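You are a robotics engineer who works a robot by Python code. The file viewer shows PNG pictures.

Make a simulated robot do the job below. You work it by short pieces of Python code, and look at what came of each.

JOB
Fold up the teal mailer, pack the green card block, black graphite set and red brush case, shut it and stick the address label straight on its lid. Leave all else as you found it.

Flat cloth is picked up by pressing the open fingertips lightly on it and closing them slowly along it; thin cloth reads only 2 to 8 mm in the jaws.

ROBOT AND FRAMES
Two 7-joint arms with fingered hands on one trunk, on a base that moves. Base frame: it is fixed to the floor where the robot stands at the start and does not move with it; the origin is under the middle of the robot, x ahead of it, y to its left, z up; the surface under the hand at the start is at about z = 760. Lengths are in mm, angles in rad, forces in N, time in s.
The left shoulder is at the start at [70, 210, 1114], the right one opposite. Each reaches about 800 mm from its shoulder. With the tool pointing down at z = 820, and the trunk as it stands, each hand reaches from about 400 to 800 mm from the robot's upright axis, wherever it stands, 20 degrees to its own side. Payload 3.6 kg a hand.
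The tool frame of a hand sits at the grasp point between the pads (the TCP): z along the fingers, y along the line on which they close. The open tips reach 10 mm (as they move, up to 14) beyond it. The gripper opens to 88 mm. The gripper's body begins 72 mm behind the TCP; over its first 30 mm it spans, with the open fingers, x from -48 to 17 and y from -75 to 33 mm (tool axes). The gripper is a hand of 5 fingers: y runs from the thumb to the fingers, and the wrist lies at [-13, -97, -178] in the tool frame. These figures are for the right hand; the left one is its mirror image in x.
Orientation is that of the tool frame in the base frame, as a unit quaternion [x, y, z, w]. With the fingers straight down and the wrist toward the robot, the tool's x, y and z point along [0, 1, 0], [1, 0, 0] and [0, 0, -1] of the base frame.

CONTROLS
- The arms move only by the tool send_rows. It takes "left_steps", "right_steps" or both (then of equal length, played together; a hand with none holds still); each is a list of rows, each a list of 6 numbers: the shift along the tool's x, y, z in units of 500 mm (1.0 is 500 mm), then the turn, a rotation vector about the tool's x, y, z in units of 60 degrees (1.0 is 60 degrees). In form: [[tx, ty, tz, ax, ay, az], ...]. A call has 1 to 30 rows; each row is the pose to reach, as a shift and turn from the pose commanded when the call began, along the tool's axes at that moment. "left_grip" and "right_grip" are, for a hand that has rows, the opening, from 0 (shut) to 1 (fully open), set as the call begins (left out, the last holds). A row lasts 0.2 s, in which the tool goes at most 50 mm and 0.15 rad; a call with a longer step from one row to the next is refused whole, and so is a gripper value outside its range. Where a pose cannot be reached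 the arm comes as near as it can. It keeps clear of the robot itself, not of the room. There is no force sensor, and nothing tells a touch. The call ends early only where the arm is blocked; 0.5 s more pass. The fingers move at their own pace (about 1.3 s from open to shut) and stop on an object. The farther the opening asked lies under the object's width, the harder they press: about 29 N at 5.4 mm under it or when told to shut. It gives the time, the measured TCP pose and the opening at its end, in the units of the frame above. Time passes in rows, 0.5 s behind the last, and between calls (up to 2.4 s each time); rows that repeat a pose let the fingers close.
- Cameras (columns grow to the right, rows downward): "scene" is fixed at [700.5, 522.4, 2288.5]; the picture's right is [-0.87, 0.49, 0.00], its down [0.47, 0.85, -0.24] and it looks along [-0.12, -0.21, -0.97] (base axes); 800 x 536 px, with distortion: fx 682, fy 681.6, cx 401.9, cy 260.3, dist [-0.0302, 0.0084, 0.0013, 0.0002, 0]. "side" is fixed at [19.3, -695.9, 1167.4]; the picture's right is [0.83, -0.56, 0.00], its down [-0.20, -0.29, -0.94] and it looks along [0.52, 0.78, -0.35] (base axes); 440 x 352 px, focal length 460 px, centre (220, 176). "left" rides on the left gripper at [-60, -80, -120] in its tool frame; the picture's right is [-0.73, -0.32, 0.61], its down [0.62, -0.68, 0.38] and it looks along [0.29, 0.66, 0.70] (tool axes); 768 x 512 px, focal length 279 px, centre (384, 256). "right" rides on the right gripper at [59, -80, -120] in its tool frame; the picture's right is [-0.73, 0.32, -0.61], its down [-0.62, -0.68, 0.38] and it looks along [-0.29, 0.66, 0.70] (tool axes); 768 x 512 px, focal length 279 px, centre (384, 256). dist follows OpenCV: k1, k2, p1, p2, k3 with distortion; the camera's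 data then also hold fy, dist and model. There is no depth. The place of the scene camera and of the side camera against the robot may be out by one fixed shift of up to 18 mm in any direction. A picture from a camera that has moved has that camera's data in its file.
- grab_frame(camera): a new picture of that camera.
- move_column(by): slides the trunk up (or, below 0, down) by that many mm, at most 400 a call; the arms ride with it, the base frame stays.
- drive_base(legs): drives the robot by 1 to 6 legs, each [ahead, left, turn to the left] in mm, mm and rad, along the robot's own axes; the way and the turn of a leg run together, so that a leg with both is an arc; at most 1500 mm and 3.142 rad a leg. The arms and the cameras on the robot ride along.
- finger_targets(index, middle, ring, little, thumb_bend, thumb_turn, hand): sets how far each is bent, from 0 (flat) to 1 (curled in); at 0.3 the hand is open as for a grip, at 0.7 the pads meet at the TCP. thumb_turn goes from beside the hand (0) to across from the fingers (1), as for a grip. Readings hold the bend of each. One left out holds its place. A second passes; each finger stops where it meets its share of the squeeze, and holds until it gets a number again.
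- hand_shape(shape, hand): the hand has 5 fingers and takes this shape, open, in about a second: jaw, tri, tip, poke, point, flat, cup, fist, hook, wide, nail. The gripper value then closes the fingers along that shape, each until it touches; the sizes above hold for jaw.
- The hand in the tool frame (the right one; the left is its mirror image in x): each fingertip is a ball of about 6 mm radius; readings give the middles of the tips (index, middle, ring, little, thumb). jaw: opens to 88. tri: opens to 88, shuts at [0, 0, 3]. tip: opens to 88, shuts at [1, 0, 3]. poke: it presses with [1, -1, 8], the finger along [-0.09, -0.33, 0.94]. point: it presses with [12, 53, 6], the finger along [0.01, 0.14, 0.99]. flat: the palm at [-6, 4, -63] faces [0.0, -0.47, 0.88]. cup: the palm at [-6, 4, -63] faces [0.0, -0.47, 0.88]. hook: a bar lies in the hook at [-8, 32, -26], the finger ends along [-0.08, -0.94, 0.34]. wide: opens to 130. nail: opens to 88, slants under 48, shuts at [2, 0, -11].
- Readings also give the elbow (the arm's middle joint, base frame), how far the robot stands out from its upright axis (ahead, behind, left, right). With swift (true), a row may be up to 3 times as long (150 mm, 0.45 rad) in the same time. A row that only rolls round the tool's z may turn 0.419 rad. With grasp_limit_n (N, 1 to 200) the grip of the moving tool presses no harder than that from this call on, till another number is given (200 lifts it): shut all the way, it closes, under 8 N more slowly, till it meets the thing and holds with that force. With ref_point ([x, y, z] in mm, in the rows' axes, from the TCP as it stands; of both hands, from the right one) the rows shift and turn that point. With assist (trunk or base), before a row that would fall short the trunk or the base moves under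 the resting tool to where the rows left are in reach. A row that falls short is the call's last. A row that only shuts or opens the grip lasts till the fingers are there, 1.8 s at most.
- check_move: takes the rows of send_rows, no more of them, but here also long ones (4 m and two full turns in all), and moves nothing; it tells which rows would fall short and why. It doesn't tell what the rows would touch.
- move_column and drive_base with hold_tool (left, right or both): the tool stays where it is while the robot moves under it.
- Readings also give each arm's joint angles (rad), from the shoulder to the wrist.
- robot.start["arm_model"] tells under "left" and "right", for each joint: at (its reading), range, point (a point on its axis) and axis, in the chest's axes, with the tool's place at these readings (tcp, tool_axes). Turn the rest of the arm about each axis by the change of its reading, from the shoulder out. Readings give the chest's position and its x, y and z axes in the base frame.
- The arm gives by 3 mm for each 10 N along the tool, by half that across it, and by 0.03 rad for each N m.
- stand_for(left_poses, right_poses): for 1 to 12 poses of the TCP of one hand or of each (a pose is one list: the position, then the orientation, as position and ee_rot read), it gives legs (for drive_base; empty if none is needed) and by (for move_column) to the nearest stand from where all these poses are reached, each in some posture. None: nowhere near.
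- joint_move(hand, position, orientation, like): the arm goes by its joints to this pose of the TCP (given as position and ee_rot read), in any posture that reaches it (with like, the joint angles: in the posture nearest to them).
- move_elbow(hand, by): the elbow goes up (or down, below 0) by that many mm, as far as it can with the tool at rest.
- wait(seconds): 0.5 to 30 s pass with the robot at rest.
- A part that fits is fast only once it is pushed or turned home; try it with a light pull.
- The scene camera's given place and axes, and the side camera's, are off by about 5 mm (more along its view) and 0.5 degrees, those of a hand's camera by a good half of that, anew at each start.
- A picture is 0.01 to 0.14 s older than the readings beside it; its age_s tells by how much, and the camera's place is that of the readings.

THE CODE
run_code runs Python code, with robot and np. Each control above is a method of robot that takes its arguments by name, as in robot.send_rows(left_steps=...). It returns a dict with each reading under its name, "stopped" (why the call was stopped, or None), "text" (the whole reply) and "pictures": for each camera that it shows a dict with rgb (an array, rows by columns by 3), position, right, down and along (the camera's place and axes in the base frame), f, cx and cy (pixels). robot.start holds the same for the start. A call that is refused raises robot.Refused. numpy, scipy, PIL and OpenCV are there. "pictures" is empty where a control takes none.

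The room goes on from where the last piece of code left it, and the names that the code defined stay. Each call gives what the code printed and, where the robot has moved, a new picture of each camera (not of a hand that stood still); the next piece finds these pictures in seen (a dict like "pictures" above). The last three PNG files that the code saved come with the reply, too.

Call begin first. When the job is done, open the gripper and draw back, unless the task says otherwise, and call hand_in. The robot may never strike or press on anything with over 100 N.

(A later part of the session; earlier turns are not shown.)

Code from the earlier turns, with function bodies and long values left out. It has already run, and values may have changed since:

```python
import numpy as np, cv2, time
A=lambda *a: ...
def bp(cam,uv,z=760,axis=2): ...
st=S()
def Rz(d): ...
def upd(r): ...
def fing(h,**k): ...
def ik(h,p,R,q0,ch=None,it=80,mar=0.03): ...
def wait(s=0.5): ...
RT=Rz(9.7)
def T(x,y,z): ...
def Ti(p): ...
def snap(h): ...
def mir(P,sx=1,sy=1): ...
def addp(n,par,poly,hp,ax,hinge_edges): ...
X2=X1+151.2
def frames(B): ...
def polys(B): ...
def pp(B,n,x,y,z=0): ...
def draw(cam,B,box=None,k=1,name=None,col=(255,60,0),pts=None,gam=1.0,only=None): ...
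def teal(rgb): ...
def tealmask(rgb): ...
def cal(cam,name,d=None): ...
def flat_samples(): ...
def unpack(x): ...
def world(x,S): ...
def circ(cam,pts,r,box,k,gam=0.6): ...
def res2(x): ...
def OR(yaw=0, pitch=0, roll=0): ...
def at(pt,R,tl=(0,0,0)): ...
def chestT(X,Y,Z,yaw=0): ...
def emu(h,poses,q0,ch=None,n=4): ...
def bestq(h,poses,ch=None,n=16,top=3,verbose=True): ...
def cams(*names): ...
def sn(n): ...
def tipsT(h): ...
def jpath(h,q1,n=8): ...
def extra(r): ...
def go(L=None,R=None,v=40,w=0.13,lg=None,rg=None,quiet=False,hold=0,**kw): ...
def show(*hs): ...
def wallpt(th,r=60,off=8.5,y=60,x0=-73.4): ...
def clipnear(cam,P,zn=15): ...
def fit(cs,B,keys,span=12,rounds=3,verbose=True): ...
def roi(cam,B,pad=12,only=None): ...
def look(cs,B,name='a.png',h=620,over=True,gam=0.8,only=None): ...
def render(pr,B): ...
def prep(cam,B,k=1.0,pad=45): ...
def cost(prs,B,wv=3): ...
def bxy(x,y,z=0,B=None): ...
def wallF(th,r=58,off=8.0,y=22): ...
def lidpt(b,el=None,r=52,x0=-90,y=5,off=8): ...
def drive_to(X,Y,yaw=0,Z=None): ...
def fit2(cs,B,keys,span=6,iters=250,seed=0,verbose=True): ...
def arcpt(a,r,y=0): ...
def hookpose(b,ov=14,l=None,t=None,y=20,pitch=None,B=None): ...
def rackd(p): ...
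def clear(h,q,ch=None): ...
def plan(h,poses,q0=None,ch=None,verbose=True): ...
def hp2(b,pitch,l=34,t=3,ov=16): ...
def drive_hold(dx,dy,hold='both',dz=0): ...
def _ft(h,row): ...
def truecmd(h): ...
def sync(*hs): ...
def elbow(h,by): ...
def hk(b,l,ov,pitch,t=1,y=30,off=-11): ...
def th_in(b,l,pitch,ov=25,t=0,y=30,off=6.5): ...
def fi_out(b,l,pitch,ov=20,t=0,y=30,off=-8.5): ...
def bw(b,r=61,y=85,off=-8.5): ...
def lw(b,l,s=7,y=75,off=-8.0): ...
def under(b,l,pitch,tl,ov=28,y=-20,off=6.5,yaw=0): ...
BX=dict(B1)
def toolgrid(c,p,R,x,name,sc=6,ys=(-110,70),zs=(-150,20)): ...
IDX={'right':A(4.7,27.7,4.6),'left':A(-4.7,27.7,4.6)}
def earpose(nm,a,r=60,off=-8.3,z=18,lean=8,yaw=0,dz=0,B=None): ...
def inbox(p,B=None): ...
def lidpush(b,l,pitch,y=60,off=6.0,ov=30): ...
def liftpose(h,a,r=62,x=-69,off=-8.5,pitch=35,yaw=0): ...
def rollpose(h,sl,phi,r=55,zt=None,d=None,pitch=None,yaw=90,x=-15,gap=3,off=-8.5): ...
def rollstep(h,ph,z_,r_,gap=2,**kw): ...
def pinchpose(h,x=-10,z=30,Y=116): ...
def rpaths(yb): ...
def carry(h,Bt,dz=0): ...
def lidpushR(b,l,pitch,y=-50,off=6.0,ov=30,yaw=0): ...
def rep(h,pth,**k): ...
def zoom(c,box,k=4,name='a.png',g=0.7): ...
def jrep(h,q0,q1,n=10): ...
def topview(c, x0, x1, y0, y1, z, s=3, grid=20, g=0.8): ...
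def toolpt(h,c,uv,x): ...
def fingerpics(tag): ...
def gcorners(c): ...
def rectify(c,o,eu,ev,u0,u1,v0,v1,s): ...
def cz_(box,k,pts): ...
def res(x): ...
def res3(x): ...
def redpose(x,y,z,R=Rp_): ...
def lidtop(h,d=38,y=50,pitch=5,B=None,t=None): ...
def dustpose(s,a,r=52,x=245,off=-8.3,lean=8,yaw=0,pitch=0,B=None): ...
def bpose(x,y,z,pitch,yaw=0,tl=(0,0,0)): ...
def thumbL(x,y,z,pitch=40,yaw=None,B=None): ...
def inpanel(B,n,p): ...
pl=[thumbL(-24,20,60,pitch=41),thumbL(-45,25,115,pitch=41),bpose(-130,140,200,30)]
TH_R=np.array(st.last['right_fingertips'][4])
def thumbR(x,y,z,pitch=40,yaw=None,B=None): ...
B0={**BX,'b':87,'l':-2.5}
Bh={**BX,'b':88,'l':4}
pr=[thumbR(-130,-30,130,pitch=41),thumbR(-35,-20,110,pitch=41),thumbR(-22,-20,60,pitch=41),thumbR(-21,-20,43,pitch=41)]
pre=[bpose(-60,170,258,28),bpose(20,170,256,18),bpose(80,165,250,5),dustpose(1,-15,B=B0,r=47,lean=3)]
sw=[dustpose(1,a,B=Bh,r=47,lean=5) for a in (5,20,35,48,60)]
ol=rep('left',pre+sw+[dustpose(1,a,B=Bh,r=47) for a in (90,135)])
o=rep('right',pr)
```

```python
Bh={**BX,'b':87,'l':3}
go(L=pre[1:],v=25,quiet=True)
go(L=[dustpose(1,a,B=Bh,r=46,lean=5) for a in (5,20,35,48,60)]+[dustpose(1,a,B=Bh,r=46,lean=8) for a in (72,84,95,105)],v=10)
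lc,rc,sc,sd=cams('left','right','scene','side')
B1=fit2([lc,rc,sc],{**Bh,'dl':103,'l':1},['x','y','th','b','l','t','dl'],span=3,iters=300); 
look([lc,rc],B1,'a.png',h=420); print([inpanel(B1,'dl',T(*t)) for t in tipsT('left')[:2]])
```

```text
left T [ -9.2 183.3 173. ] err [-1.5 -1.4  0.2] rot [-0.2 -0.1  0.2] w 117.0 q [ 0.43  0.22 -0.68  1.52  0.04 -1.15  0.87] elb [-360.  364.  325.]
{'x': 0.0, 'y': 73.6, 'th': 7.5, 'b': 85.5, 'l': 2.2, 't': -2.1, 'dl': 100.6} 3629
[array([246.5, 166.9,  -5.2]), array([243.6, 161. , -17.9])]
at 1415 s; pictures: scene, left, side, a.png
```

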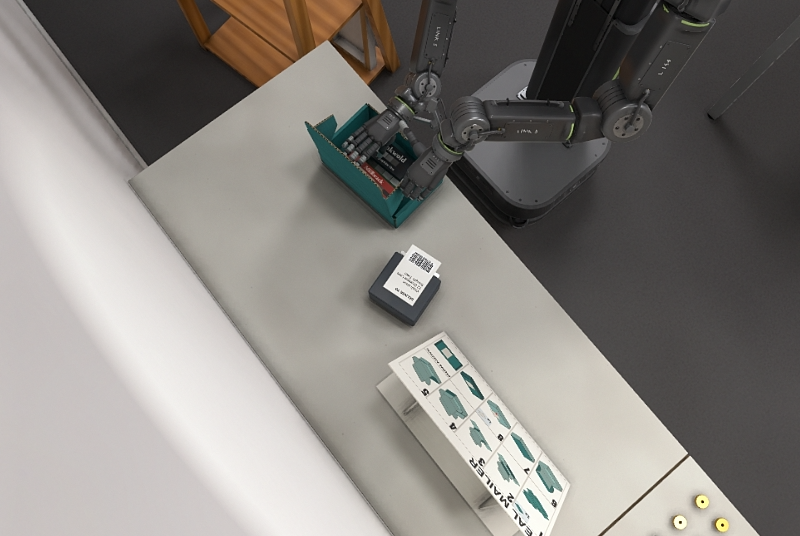

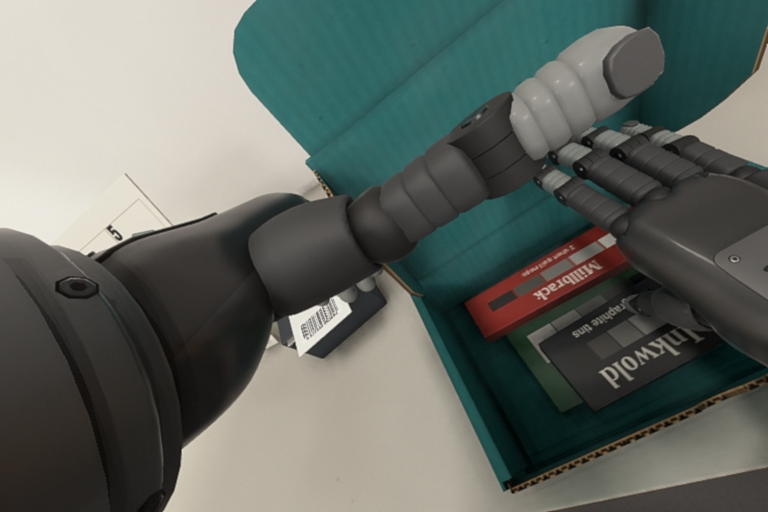

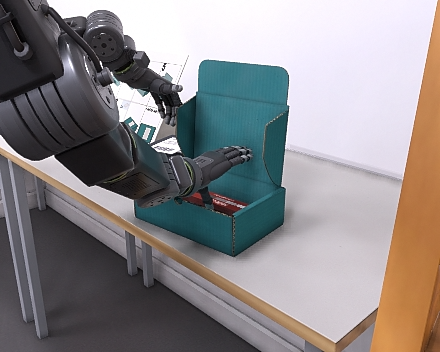

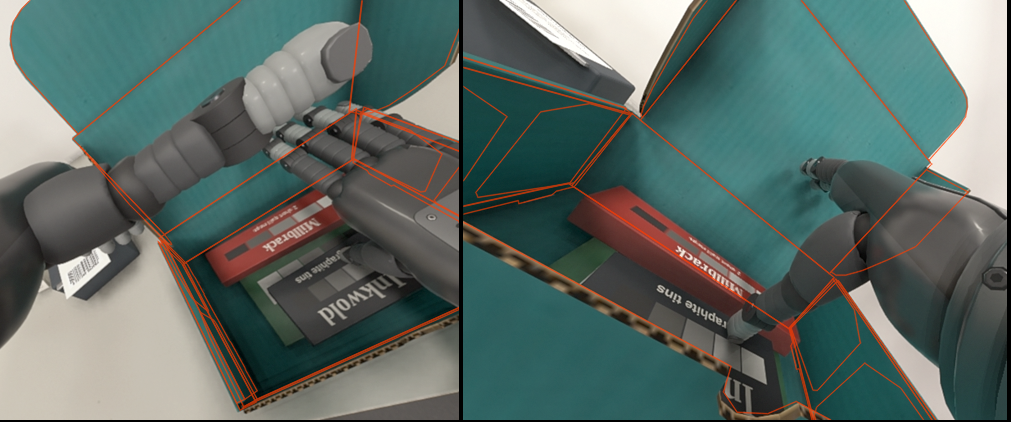

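```python
print(st.last['left_fingertips'][:2])
Bh2={**BX,'b':86,'l':0}
go(L=[dustpose(1,80,B=Bh2,r=42,lean=8)],v=10,quiet=True)
go(L=[dustpose(1,a,B=Bh2,r=42,lean=8) for a in (90,105,120)]+[dustpose(1,a,B=Bh2,r=44,lean=4) for a in (129,135)],v=8); wait(1)
print(st.last['left_fingertips'][:2])
lc,rc,sc,sd=cams('left','right','scene','side')
B1=fit2([lc,rc,sc],{**Bh,'dl':133,'l':-4},['b','l','t','dl'],span=3,iters=250); 
look([lc,rc],B1,'a.png',h=420); print([inpanel(B1,'dl',T(*t)) for t in tipsT('left')[:2]])
go(L=[dustpose(1,a,B={**BX,'b':87,'l':-2},r=46,lean=8) for a in (120,100,85,60)],v=10)
lc,rc,sc,sd=cams('left','right','scene','side')
B2=fit2([lc,rc,sc],{**Bh,'dl':90,'l':-3},['b','l','t','dl'],span=3,iters=250); 
look([lc,rc],B2,'b.png',h=420)
```

```text
[[-5.3, 25.0, 1.2], [8.6, 28.3, 2.5]]
left T [ 12.7 165.5 176.4] err [0.2 0.1 1.2] rot [-0.2 -0.   0.3] w 122.9 q [ 0.52  0.13 -0.72  1.38 -0.05 -1.18  0.86] elb [-333.  340.  335.]
[[-14.0, 36.7, 4.7], [9.0, 28.3, 3.4]]
{'b': 84.0, 'l': -4.0, 't': -2.5, 'dl': 137.2} 3916
[array([244.1, 163.1,  -5.9]), array([242.3, 151.9, -27.6])]
left T [  7.2 222.8 178.7] err [-0.2  1.6  0.1] rot [-0.1 -0.3 -0.1] w 110.3 q [ 0.51  0.26 -0.61  1.44  0.21 -1.2   0.73] elb [-336.  383.  342.]
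{'b': 85.6, 'l': -0.7, 't': -2.1, 'dl': 97.6} 3601
at 1421 s; pictures: scene, left, side, a.png, b.png
```

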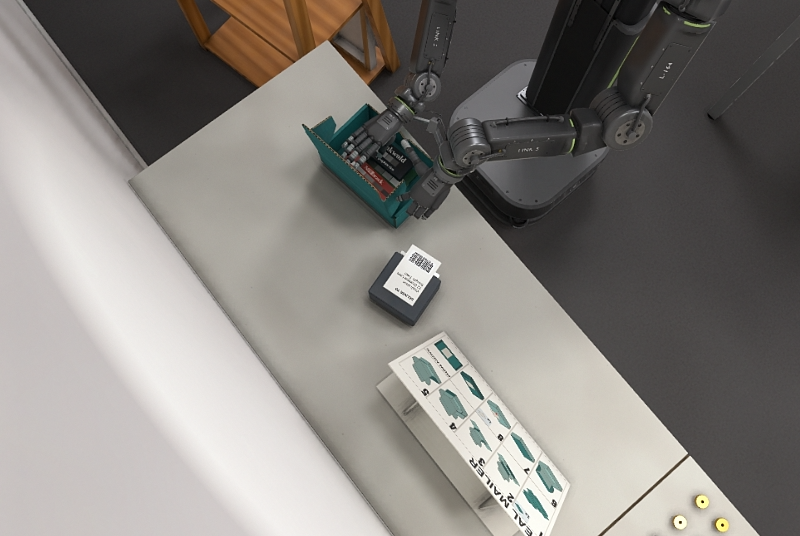

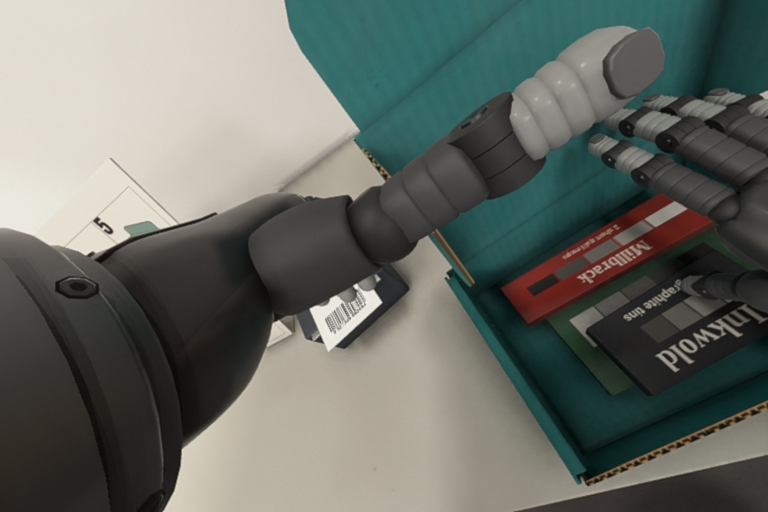

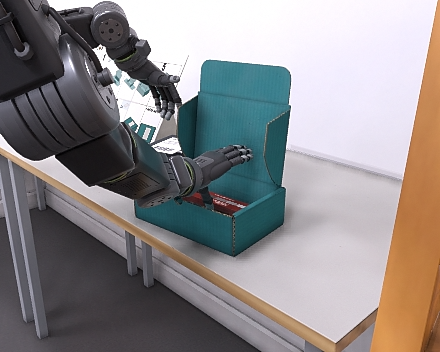

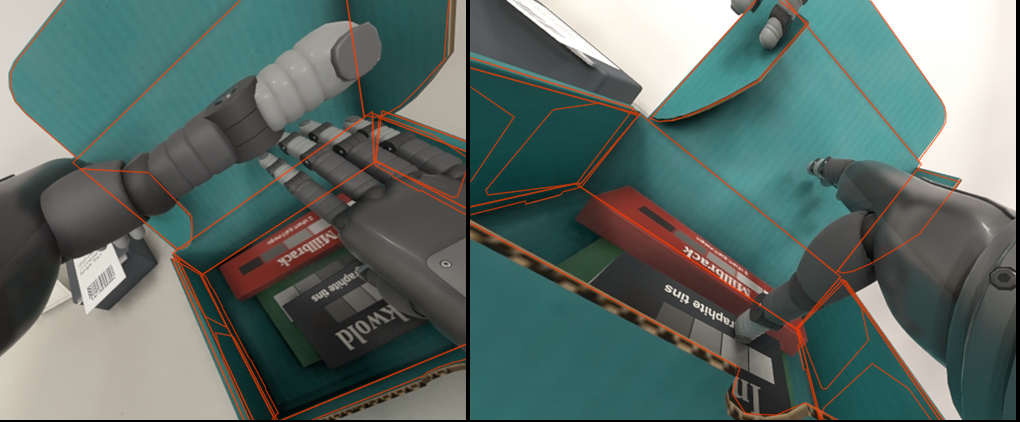

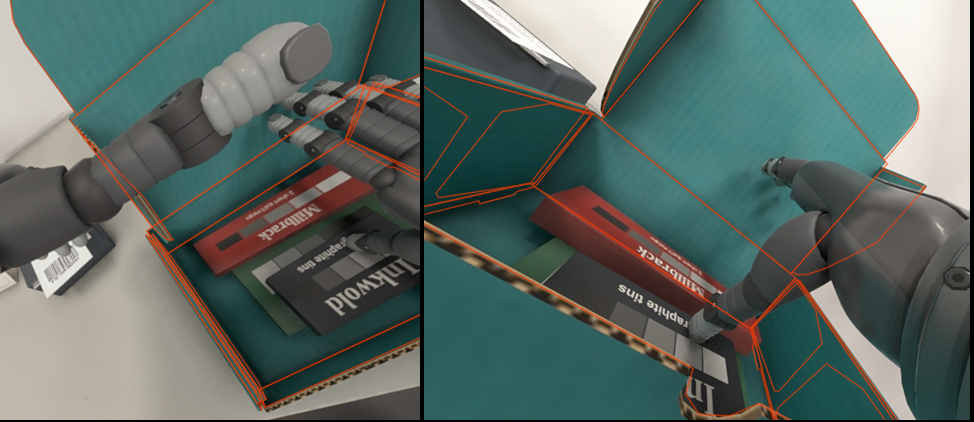

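```python
BX.update({'b':86,'l':-1,'t':-3,'dl':97,'dr':96})
go(L=[bpose(25,150,256,5),bpose(-10,130,320,22)],v=25,quiet=True)
fing('left',index=.4,middle=.4,ring=.4,little=.4); fing('left',index=.5,middle=.5,ring=.5,little=.5,thumb_bend=0,thumb_turn=0); wait(1)
print(st.last['left_fingertips'])
MID_R=np.array(st.last['right_fingertips'][1])
def propR(x,z,y=5,pitch=60): return at(A(*bxy(x,y,z)),OR(BX['th'],pitch),MID_R)
def tuckL(t,B,d=52,y=0,pitch=15,off=-8.3): return at(Ti(pp({**B,'t':t},'t',X2+d,y,off)),OR(B['th'],pitch),IDX['left'])
Bt={**BX,'b':87,'l':3}
pr=[thumbR(-24,-20,55,pitch=41),propR(60,180,-10,50),propR(71,210),propR(71,185)]
pl=[bpose(70,10,325,15),tuckL(-18,BX,pitch=8)]+[tuckL(t,Bt,pitch=10+t/8) for t in (0,30,60,90,105)]
for Z in (592,625):
    ch=chestT(-570,105,Z); print(Z)
    plan('right',pr,ch=ch,q0=ik('right',*st.cmd['right'],st.last['right_joint angles'],ch)[0]); plan('left',pl,ch=ch,q0=ik('left',*st.cmd['left'],st.last['left_joint angles'],ch)[0])
```

```text
[[-5.5, 27.5, 4.3], [8.6, 27.1, 2.8], [23.0, 27.5, -0.6], [36.1, 37.7, -10.8], [-90.2, -39.3, -75.0]]
592
right err 11.0/0.5 margins [1.51 0.29 1.43 0.3  0.92 0.43 0.26] rack 213 end q [ 0.55 -0.11 -1.13  0.34 -1.94 -0.99  2.74] elb [-335.  -46.  341.]
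left err 0.1/0.0 margins [1.54 0.21 1.79 0.69 2.22 0.02 1.95] rack 999 end q [ 0.39 -0.07 -0.78  1.42 -0.65 -1.13  1.06] elb [-368.  273.  318.]
625
right err 38.7/1.5 margins [1.6  0.17 1.34 0.01 0.92 0.35 0.08] rack 229 end q [ 0.6  -0.23 -1.23  0.04 -1.94 -1.06  2.92] elb [-330.  -10.  389.]
left err 0.1/0.0 margins [1.54 0.22 1.75 0.74 2.18 0.09 1.84] rack 999 end q [ 0.39 -0.06 -0.81  1.31 -0.68 -1.06  1.16] elb [-367.  275.  352.]
at 1426 s; pictures: scene, left, side
```

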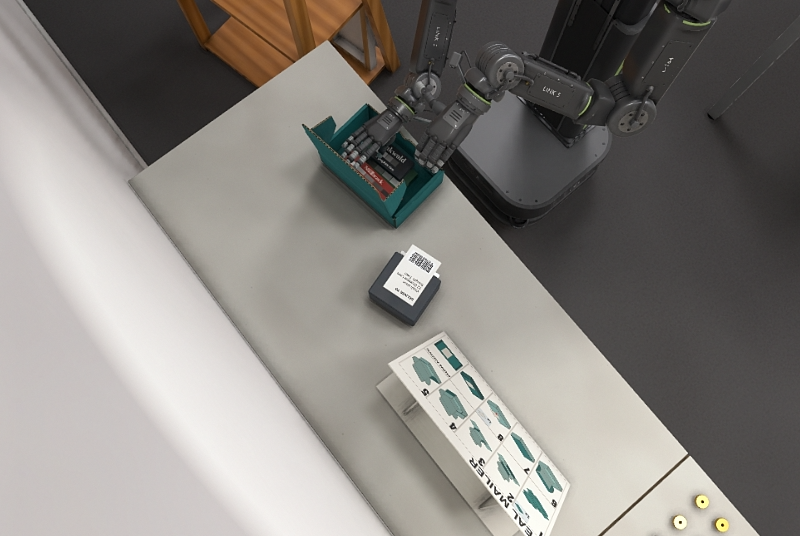

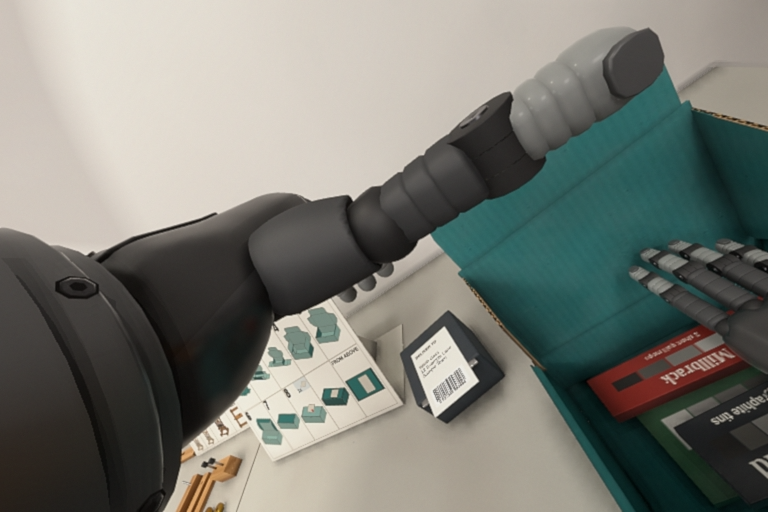

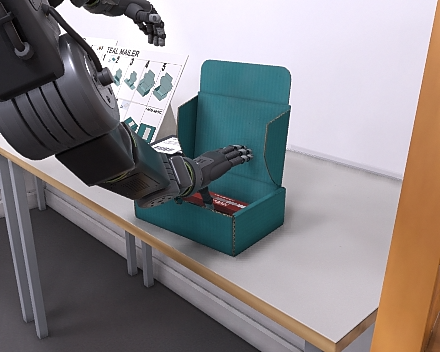

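```python
pr=[thumbR(-24,-20,55,pitch=41),propR(60,180,-10,50),propR(71,210,pitch=56),propR(71,185,pitch=56)]
pl=[bpose(70,10,325,32),tuckL(-18,BX,pitch=27)]+[tuckL(t,Bt,pitch=27) for t in (0,30,60,90,105)]
for X,Z in ((-570,560),(-570,530),(-545,545),(-590,530)):
    ch=chestT(X,105,Z); print(X,Z)
    plan('right',pr,ch=ch,q0=ik('right',*st.cmd['right'],st.last['right_joint angles'],ch)[0]); plan('left',pl,ch=ch,q0=ik('left',*bpose(-10,130,320,32),st.last['left_joint angles'],ch)[0])
```

```text
-570 560
right err 0.1/0.0 margins [1.45 0.45 1.6  0.8  1.04 0.64 0.63] rack 208 end q [ 0.42  0.05 -0.96  0.84 -1.82 -0.77  2.38] elb [-362.  -98.  286.]
left err 0.1/0.0 margins [1.55 0.29 1.76 0.6  2.19 0.11 1.95] rack 999 end q [ 0.4  -0.05 -0.8   1.5  -0.68 -1.17  1.06] elb [-366.  279.  287.]
-570 530
right err 0.1/0.0 margins [1.41 0.49 1.7  1.01 1.1  0.73 0.81] rack 204 end q [ 0.36  0.09 -0.87  1.04 -1.76 -0.68  2.19] elb [-376. -113.  249.]
left err 0.0/0.0 margins [1.54 0.26 1.82 0.56 2.19 0.07 2.06] rack 999 end q [ 0.38 -0.09 -0.74  1.57 -0.67 -1.2   0.94] elb [-368.  268.  257.]
-545 545
right err 0.0/0.0 margins [1.36 0.51 1.67 1.04 1.09 0.68 0.79] rack 196 end q [ 0.31  0.11 -0.9   1.07 -1.78 -0.73  2.21] elb [-367. -118.  258.]
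left err 0.0/0.0 margins [1.47 0.28 1.79 0.49 2.15 0.06 2.03] rack 999 end q [ 0.31 -0.06 -0.78  1.63 -0.71 -1.21  0.98] elb [-363.  275.  262.]
-590 530
right err 0.0/0.0 margins [1.47 0.47 1.68 0.9  1.09 0.73 0.74] rack 213 end q [ 0.43  0.06 -0.89  0.94 -1.78 -0.68  2.26] elb [-378. -104.  258.]
left err 0.0/0.0 margins [1.62 0.28 1.78 0.64 2.25 0.07 2.  ] rack 999 end q [ 0.47 -0.06 -0.78  1.5  -0.61 -1.2   1.  ] elb [-365.  275.  269.]
at 1426 s; pictures: none, as the robot has not moved
```

```python
go(R=pr[0],L=bpose(-10,130,320,32),v=15,quiet=True)
drive_hold(0,0,'both',-35); sync()
go(R=[pr[1],propR(72,208,pitch=56)],v=18)
go(L=[bpose(40,20,335,32),bpose(95,5,320,27),tuckL(-16,BX,pitch=27)],v=20)
print([np.round(inbox(T(*t)),1) for t in tipsT('right')]); print([inpanel(BX,'t',T(*t)) for t in tipsT('left')])
```

```text
[]
chest [-567.  104.  559.] rack 197
left T [-26.8 201.2 319.2] err [ 0.1  0.2 -0.8] rot [-0.1  0.4  0.1] w 118.8 q [ 0.32  0.22 -0.64  2.08 -0.46 -1.33  0.77] elb [-390.  368.  275.]
right T [16.1 54.4 87.5] err [ 0.7  0.  -1.2] rot [ 0.1 -0.1 -0.1] w 112.8 q [ 0.29  0.21 -0.81  1.19 -1.31 -0.54  1.82] elb [-388. -146.  273.]
right T [ 31.3  92.5 132.1] err [-0.9  1.5  0.3] rot [-0.1  0.  -0. ] w 112.8 q [ 0.37  0.14 -0.94  1.07 -1.68 -0.74  2.18] elb [-367. -121.  282.]
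left T [ 93.3  88.7 261.4] err [-0.7 -1.9 -1.9] rot [ 0.   0.1 -0.2] w 118.8 q [ 0.77 -0.02 -0.93  1.24 -0.38 -1.15  1.13] elb [-280.  291.  350.]
[array([ 64.2,  23.6, 204.7]), array([ 71.5,   6.1, 208.2]), array([ 64.6, -12.4, 204.5]), array([ 46.1, -28.9, 198. ]), array([ 6.6, 14.7, 90.1])]
[array([348.8,  -2.7, -18.8]), array([349.8,  11.4, -17.7]), array([352.9,  25.8, -16.1]), array([367.1,  38.9, -18.7]), array([375.6, -87. ,  81.7])]
at 1434 s; pictures: scene, right, left, side
```

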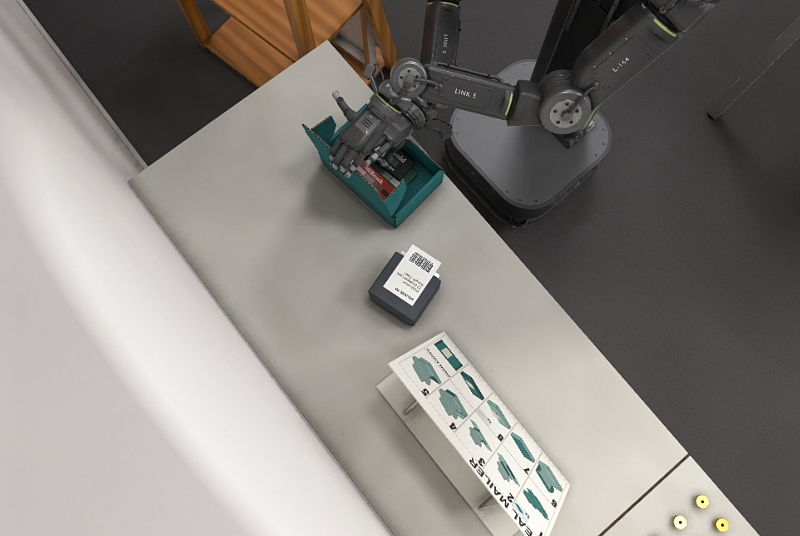

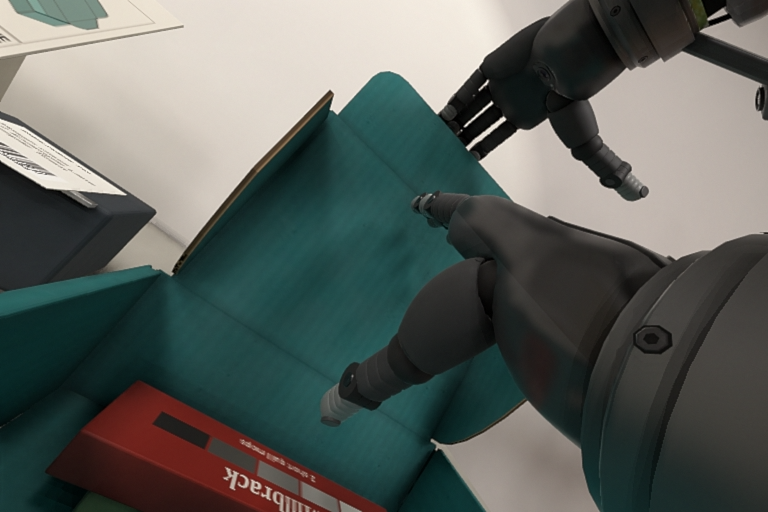

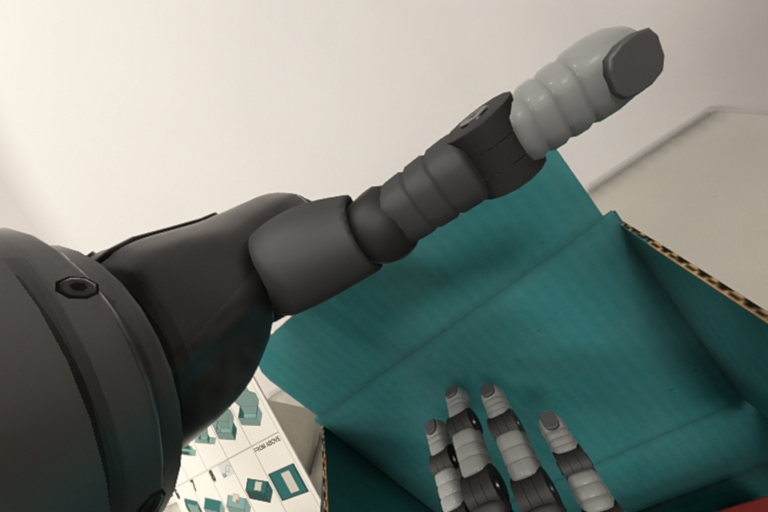

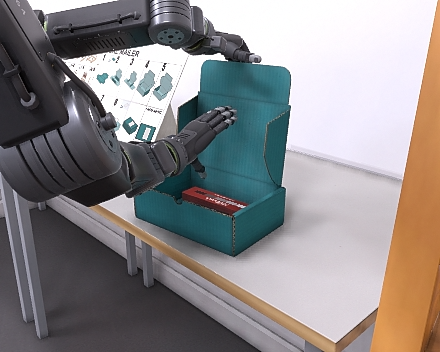

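```python
Bt={**BX,'b':86.5,'l':4}
go(L=[tuckL(t,Bt,d=50,pitch=27) for t in (0,15,30,43,55)],v=9)
lc,rc,sc,sd=cams('left','right','scene','side')
B1=fit2([lc,rc,sc,sd],{**Bt,'t':52},['x','y','th','b','l','t'],span=3,iters=300); 
look([lc,rc],B1,'a.png',h=420); print([inpanel(B1,'t',T(*t)) for t in tipsT('left')[:3]],[inpanel(B1,'l',T(*t)) for t in tipsT('right')[:3]])
```

```text
left T [ 18.   79.4 254.6] err [ 1.4 -0.9  1.1] rot [ 0.1  0.  -0.3] w 121.8 q [ 0.61  0.04 -0.98  1.55 -0.47 -1.33  1.12] elb [-316.  309.  315.]
{'x': 40.8, 'y': 79.9, 'th': 4.1, 'b': 94.6, 'l': 8.6, 't': 27.7} 6321
[array([355.7,   0.7,  -6.6]), array([354.3,  11.6,  -4.1]), array([357.9,  24.3,  -3.9])] [array([287.7,  24.1,  22.9]), array([290.8,   6. ,  13.5]), array([287. , -11.8,  20.5])]
at 1438 s; pictures: scene, left, side, a.png
```

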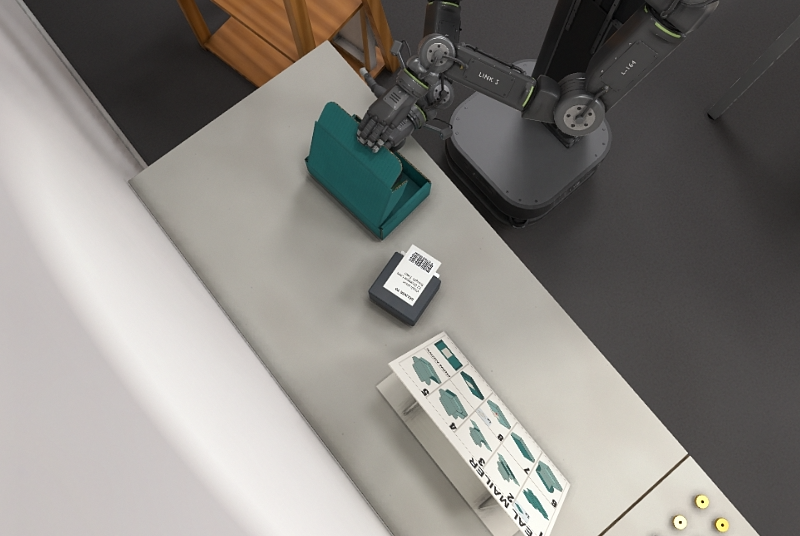

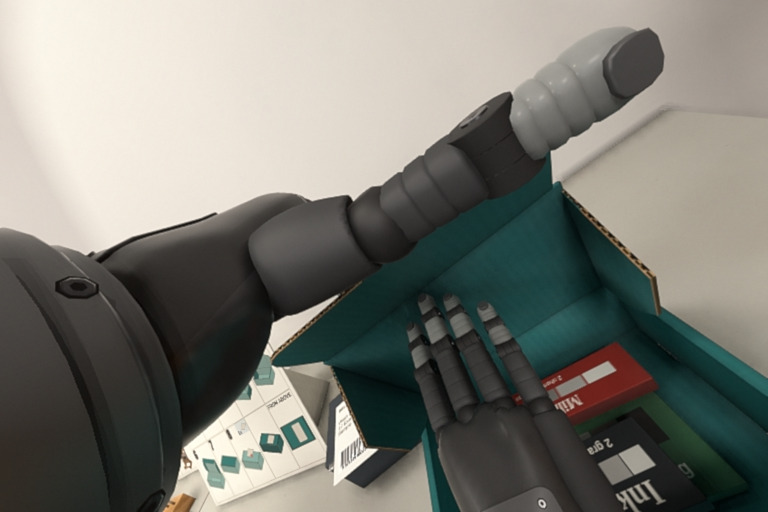

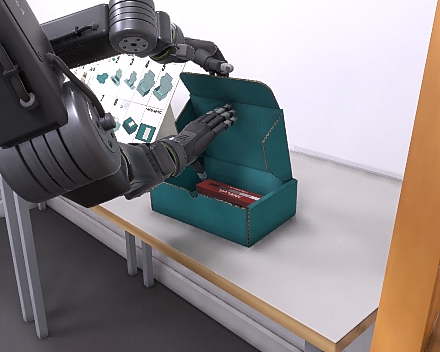

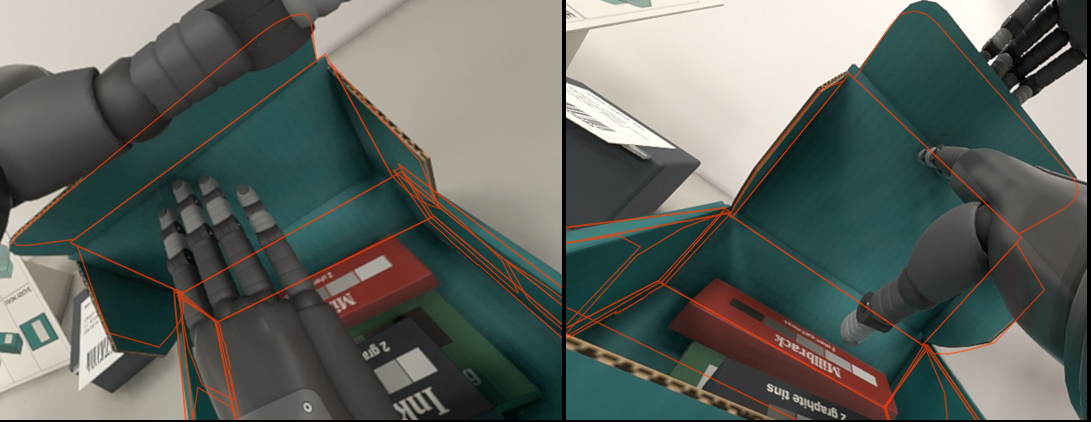

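```python
best=None
for x0,b0,l0 in ((45,86,18),(52,85,22)):
    B2=fit2([lc,rc,sc,sd],{**B1,'x':x0,'b':b0,'l':l0},['x','y','th','b','l','t'],span=2.5,iters=350,seed=1)
B2=fit2([lc,rc,sc,sd],B2,['x','y','th','b','l','t','dl','dr'],span=1.5,iters=350)
look([lc,rc],B2,'a.png',h=420); look([sc,sd],B2,'b.png',h=420); print([inpanel(B2,'t',T(*t)) for t in tipsT('left')[:3]],[inpanel(B2,'l',T(*t)) for t in tipsT('right')[:3]])
```

```text
{'x': 41.9, 'y': 77.9, 'th': 7.0, 'b': 91.9, 'l': 15.2, 't': 21.3} 4813
{'x': 43.2, 'y': 77.9, 'th': 7.1, 'b': 92.7, 'l': 14.6, 't': 20.1} 4883
{'x': 41.9, 'y': 78.2, 'th': 6.3, 'b': 91.6, 'l': 15.9, 't': 19.2, 'dl': 97.5, 'dr': 96.3} 4958
[array([354.5,   2.2,  -9.4]), array([352.7,  13.1,  -7.3]), array([356. ,  26. ,  -7.3])] [array([290. ,  25.2,  16.2]), array([292.6,   6.8,   7.2]), array([289.5, -10.8,  15.2])]
at 1438 s; pictures: a.png, b.png
```

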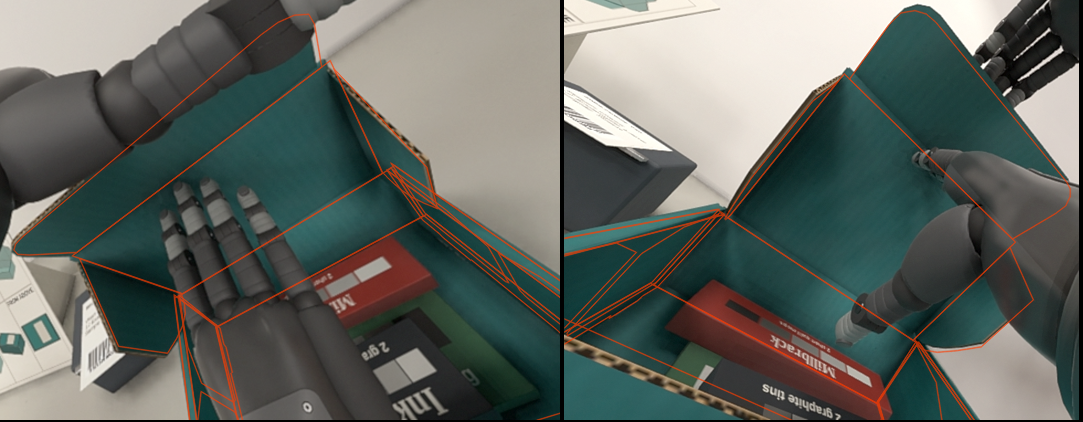

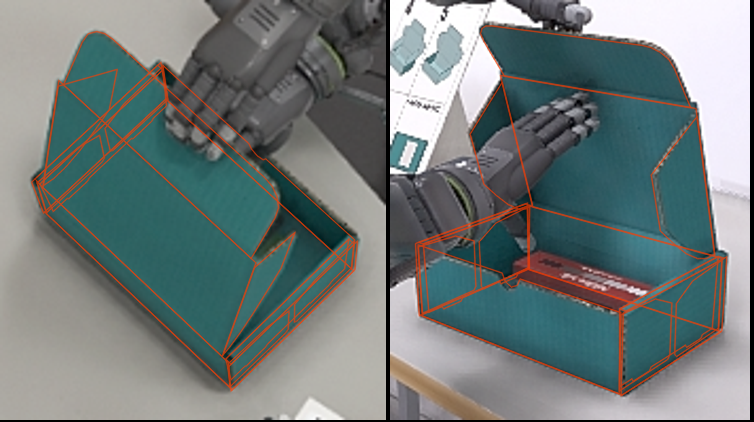

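```python
BX.update({'x':42,'y':78,'th':6.8})
p,R=st.cmd['left']
go(L=[(p+RT@A(25,3,22),R),(p+RT@A(30,10,75),R),(T(-40,190,330),OR(7,32))],v=15,quiet=True)
p,R=st.cmd['right']
go(R=(p+RT@A(-15,-20,0),OR(7,50)),v=15,quiet=True)
go(lg=0.7,quiet=True); wait(1.0)
lc,rc,sc,sd=cams('left','right','scene','side')
B1=fit2([lc,rc,sc,sd],{**BX,'b':87,'l':0,'t':0},['x','y','th','b','l','t'],span=3,iters=350); 
B1=fit2([lc,rc,sc,sd],B1,['x','y','th','b','l','t'],span=1.2,iters=250); 
look([lc,rc],B1,'a.png',h=420)
```

```text
{'x': 51.0, 'y': 85.2, 'th': 10.4, 'b': 87.8, 'l': 8.0, 't': -4.9} 4803
{'x': 50.1, 'y': 84.1, 'th': 10.2, 'b': 85.3, 'l': 11.0, 't': -3.7} 4592
at 1446 s; pictures: scene, right, left, side, a.png
```

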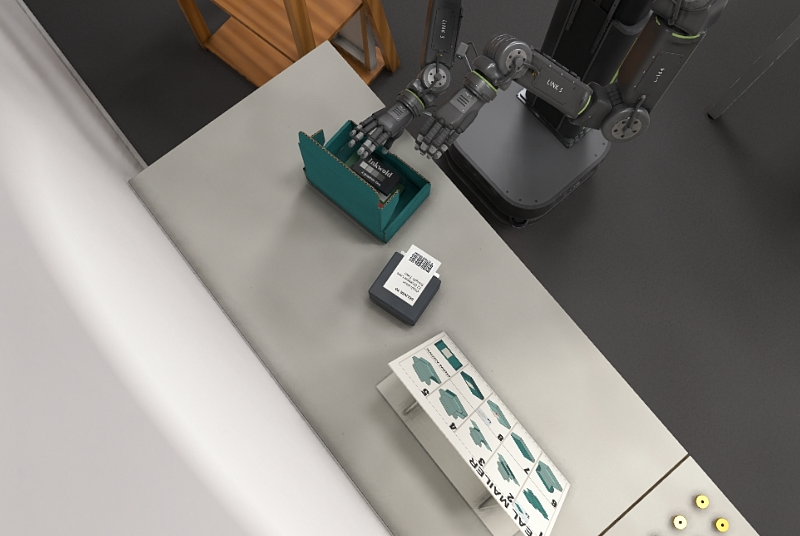

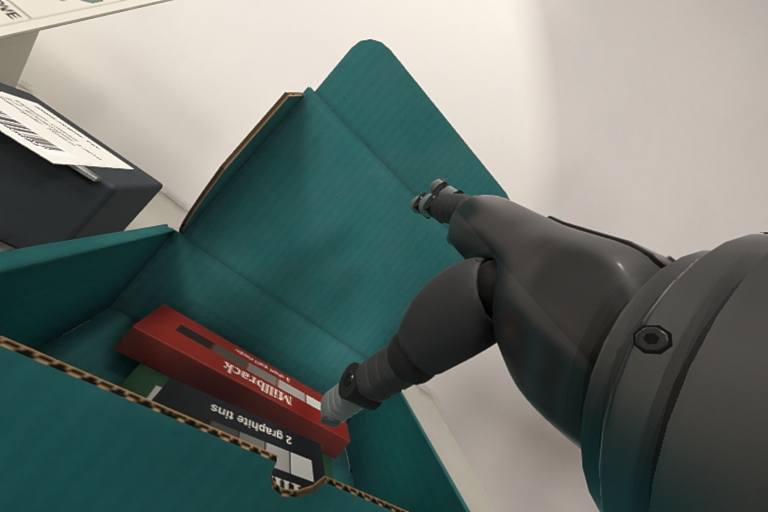

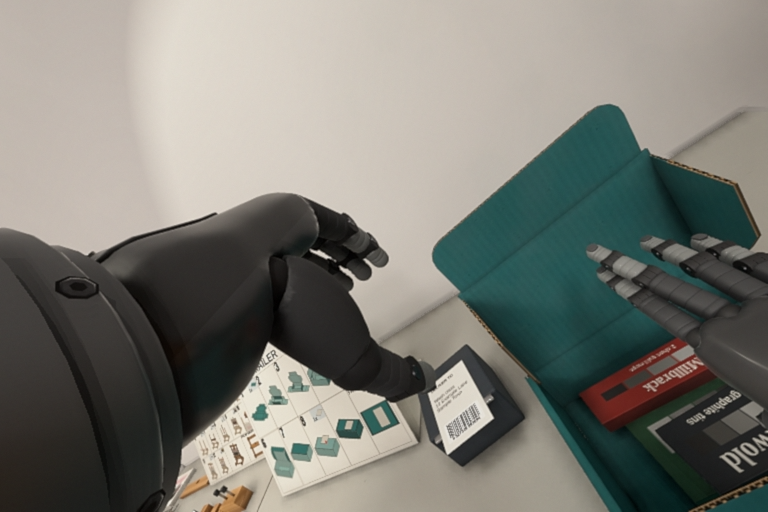

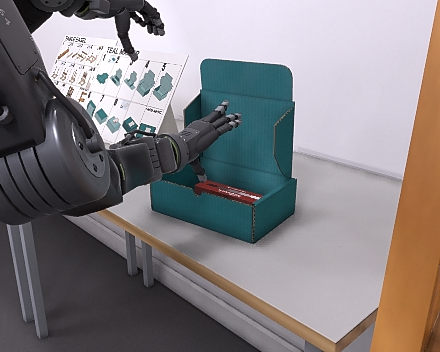

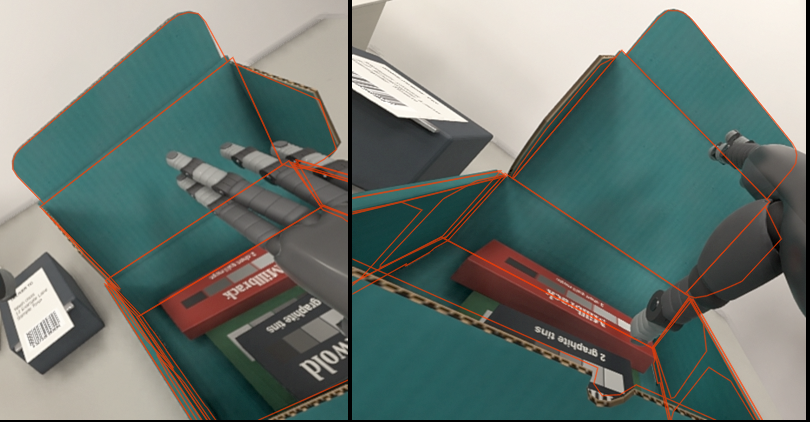

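```python
BX.update(B1); BX['t']=-3
fing('right',index=.2,middle=.2,ring=.2,little=.2); wait(1); print(st.last['right_fingertips'])
pr=[thumbR(-50,-35,110,pitch=25),thumbR(-52,-35,62,pitch=12)]
p,R=pr[-1]; pr2=[(p+RT@Rz(BX['th'])@A(-58,0,0),R)]
o=rep('right',pr+pr2)
if o[3]>45 and o[1]<2:
    go(R=pr,v=18,quiet=True); go(R=pr2,v=8)
    p,R=st.cmd['right']; go(R=(p+RT@A(20,0,5),R),v=10,quiet=True)
    lc,rc,sc,sd=cams('left','right','scene','side')
    B1=fit2([lc,rc,sc,sd],{**BX,'x':12,'y':80,'th':5},['x','y','th'],span=7,iters=300); 
    B1=fit2([lc,rc,sc,sd],B1,['x','y','th','b','l','t'],span=1.5,iters=250); 
    look([lc,rc],B1,'a.png',h=420)
```

```text
[[6.4, 60.7, -2.4], [-8.8, 65.6, 0.6], [-24.7, 62.4, -4.8], [-39.5, 53.5, -20.4], [0.2, -49.9, 1.1]]
right err 0.0/0.0 margins [1.47 0.61 1.59 1.   2.   0.66 1.68] rack 145 end q [ 0.48  0.35 -0.96  1.35 -0.08 -0.76  0.94] elb [-344. -185.  301.]
  rack [192, 154, 167, 145]
  q5 [-0.9, -0.3, 0.0, -0.1] q6 [-0.5, -0.6, -0.6, -0.8]
right T [-4.6 37.4 74.9] err [-0.6 -0.5  1.3] rot [ 0.  -0.2  0.1] w 94.9 q [ 0.47  0.36 -0.97  1.37 -0.08 -0.76  0.95] elb [-346. -185.  304.]
{'x': 19.3, 'y': 75.2, 'th': 4.6} 5341
{'x': 18.9, 'y': 75.3, 'th': 4.8, 'b': 85.5, 'l': 10.2, 't': -2.0} 5325
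at 1454 s; pictures: scene, right, side, a.png
```

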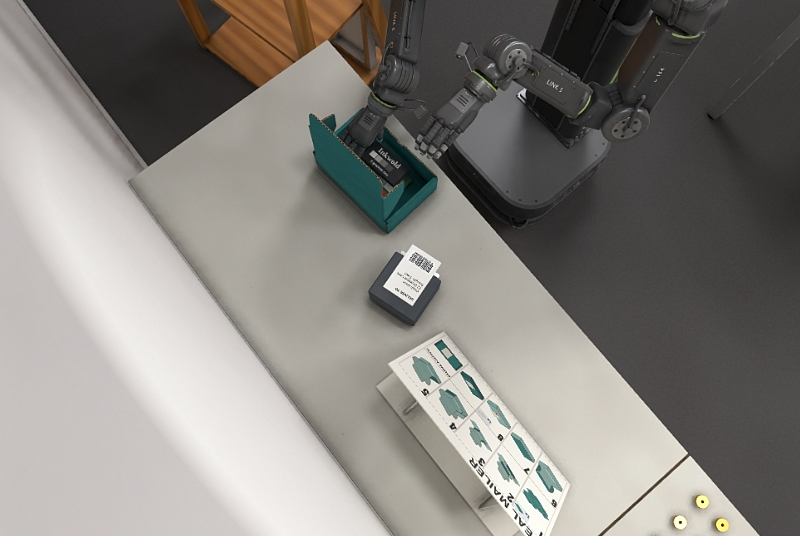

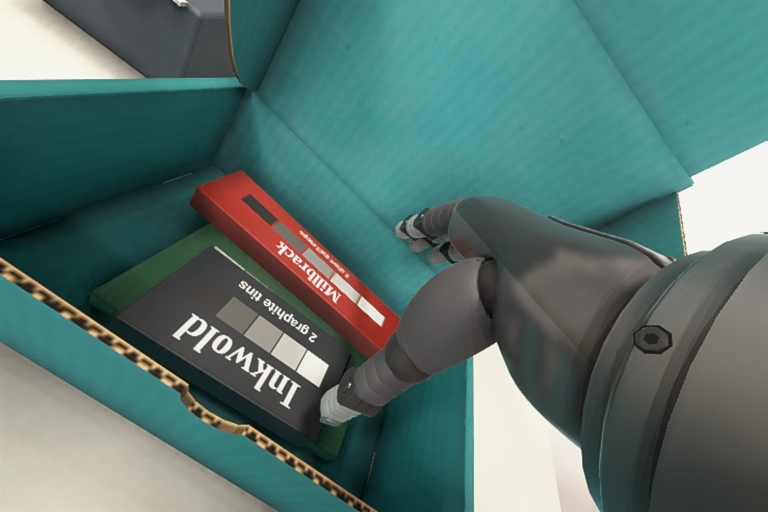

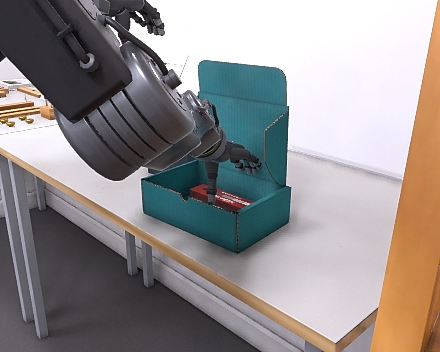

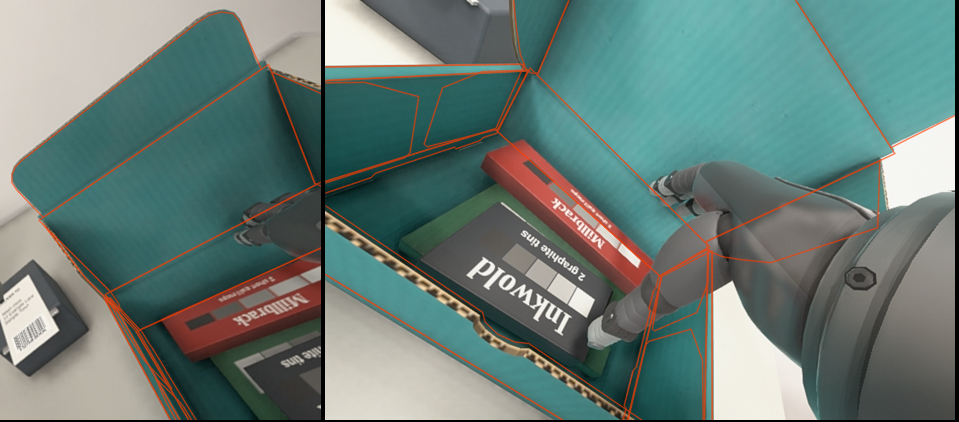

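```python
BX.update(B1)
for n,uv in [('FL',(117,316)),('BL',(211,248)),('BR',(350,353)),('FR',(311,440))]: print(n,np.round(inbox(bp(rc,uv,T(0,0,33)[2])),1))
fing('right',index=.45,middle=.45,ring=.45,little=.45); wait(.5)
TH_R=np.array(st.last['right_fingertips'][4]); print(TH_R)
pr=[thumbR(-30,-30,70,pitch=25),thumbR(-24,-30,58,pitch=38),thumbR(-24,-30,43,pitch=38)]
def pinT(t,al,pitch,d=48,y=68,B=None):
    B={**(B or BX),'b':87,'l':al+3,'t':t}; return at(Ti(pp(B,'t',X2+d,y,-1.3)),OR(B['th'],pitch),(0,0,2))
p0=pinT(-2,5.7,24)
pl=[(p0[0]+A(0,0,62)+RT@A(-10,0,0),OR(5,28)),p0]
arc=[pinT(t,2,pt) for t,pt in ((20,26),(40,34),(60,45),(80,55),(102,65))]
o=rep('right',pr); ol=rep('left',pl+arc)
if o[3]>45 and o[1]<2 and ol[1]<2:
    go(R=pr,v=15,quiet=True); go(R=thumbR(-24,-30,33,pitch=38),v=4)
    go(L=pl,v=20)
    print([np.round(inbox(T(*t)),1) for t in tipsT('right')]); print([inpanel(BX,'t',T(*t)) for t in tipsT('left')])
```

```text
FL [-60.5  49.   33. ]
BL [-7.9 50.9 33. ]
BR [ -3.4 -52.9  33. ]
FR [-57.1 -52.5  33. ]
[  0.5 -49.8   0.7]
right err 0.0/0.0 margins [1.47 0.53 1.72 1.02 1.56 0.77 1.22] rack 180 end q [ 0.33  0.13 -0.73  1.05 -1.3  -0.49  1.78] elb [-375. -123.  275.]
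  rack [180, 209, 213]
  q5 [-0.5, -1.2, -1.3] q6 [-0.6, -0.5, -0.5]
left err 0.0/0.0 margins [1.46 0.44 1.73 0.6  1.19 0.08 1.05] rack 999 end q [ 0.35  0.08 -0.83  1.23 -1.67 -0.88  1.95] elb [-381.  322.  276.]
  q5 [-0.4, -0.3, -0.3, -0.4, -0.6, -0.9, -1.3, -1.7] q6 [-1.3, -1.3, -1.1, -1.1, -1.0, -0.9, -0.8, -0.9]
right T [33.6 47.2 71.1] err [-2.6  1.   6.9] rot [0.  1.  0.2] w 66.4 q [ 0.35  0.14 -0.76  1.04 -1.26 -0.49  1.77] elb [-370. -126.  276.]
left T [ 76.  148.  275.9] err [-0.6 -0.4 -0.1] rot [-0.1 -0.1  0.2] w 62.0 q [ 0.59  0.02 -0.63  1.49 -0.33 -1.14  0.77] elb [-311.  310.  314.]
[array([ 42.6, -22.4,  86.4]), array([ 42.2, -36.9,  87. ]), array([ 41.6, -50.9,  90. ]), array([ 36.8, -63.3, 100.4]), array([-23.5, -30. ,  39.3])]
[array([362. ,  63.1, -33.8]), array([362.2,  76.9, -34. ]), array([363.7,  90.8, -33.5]), array([375.6, 103.8, -30.3]), array([335.9,  67. ,  36.3])]
at 1461 s; pictures: scene, right, left, side
```

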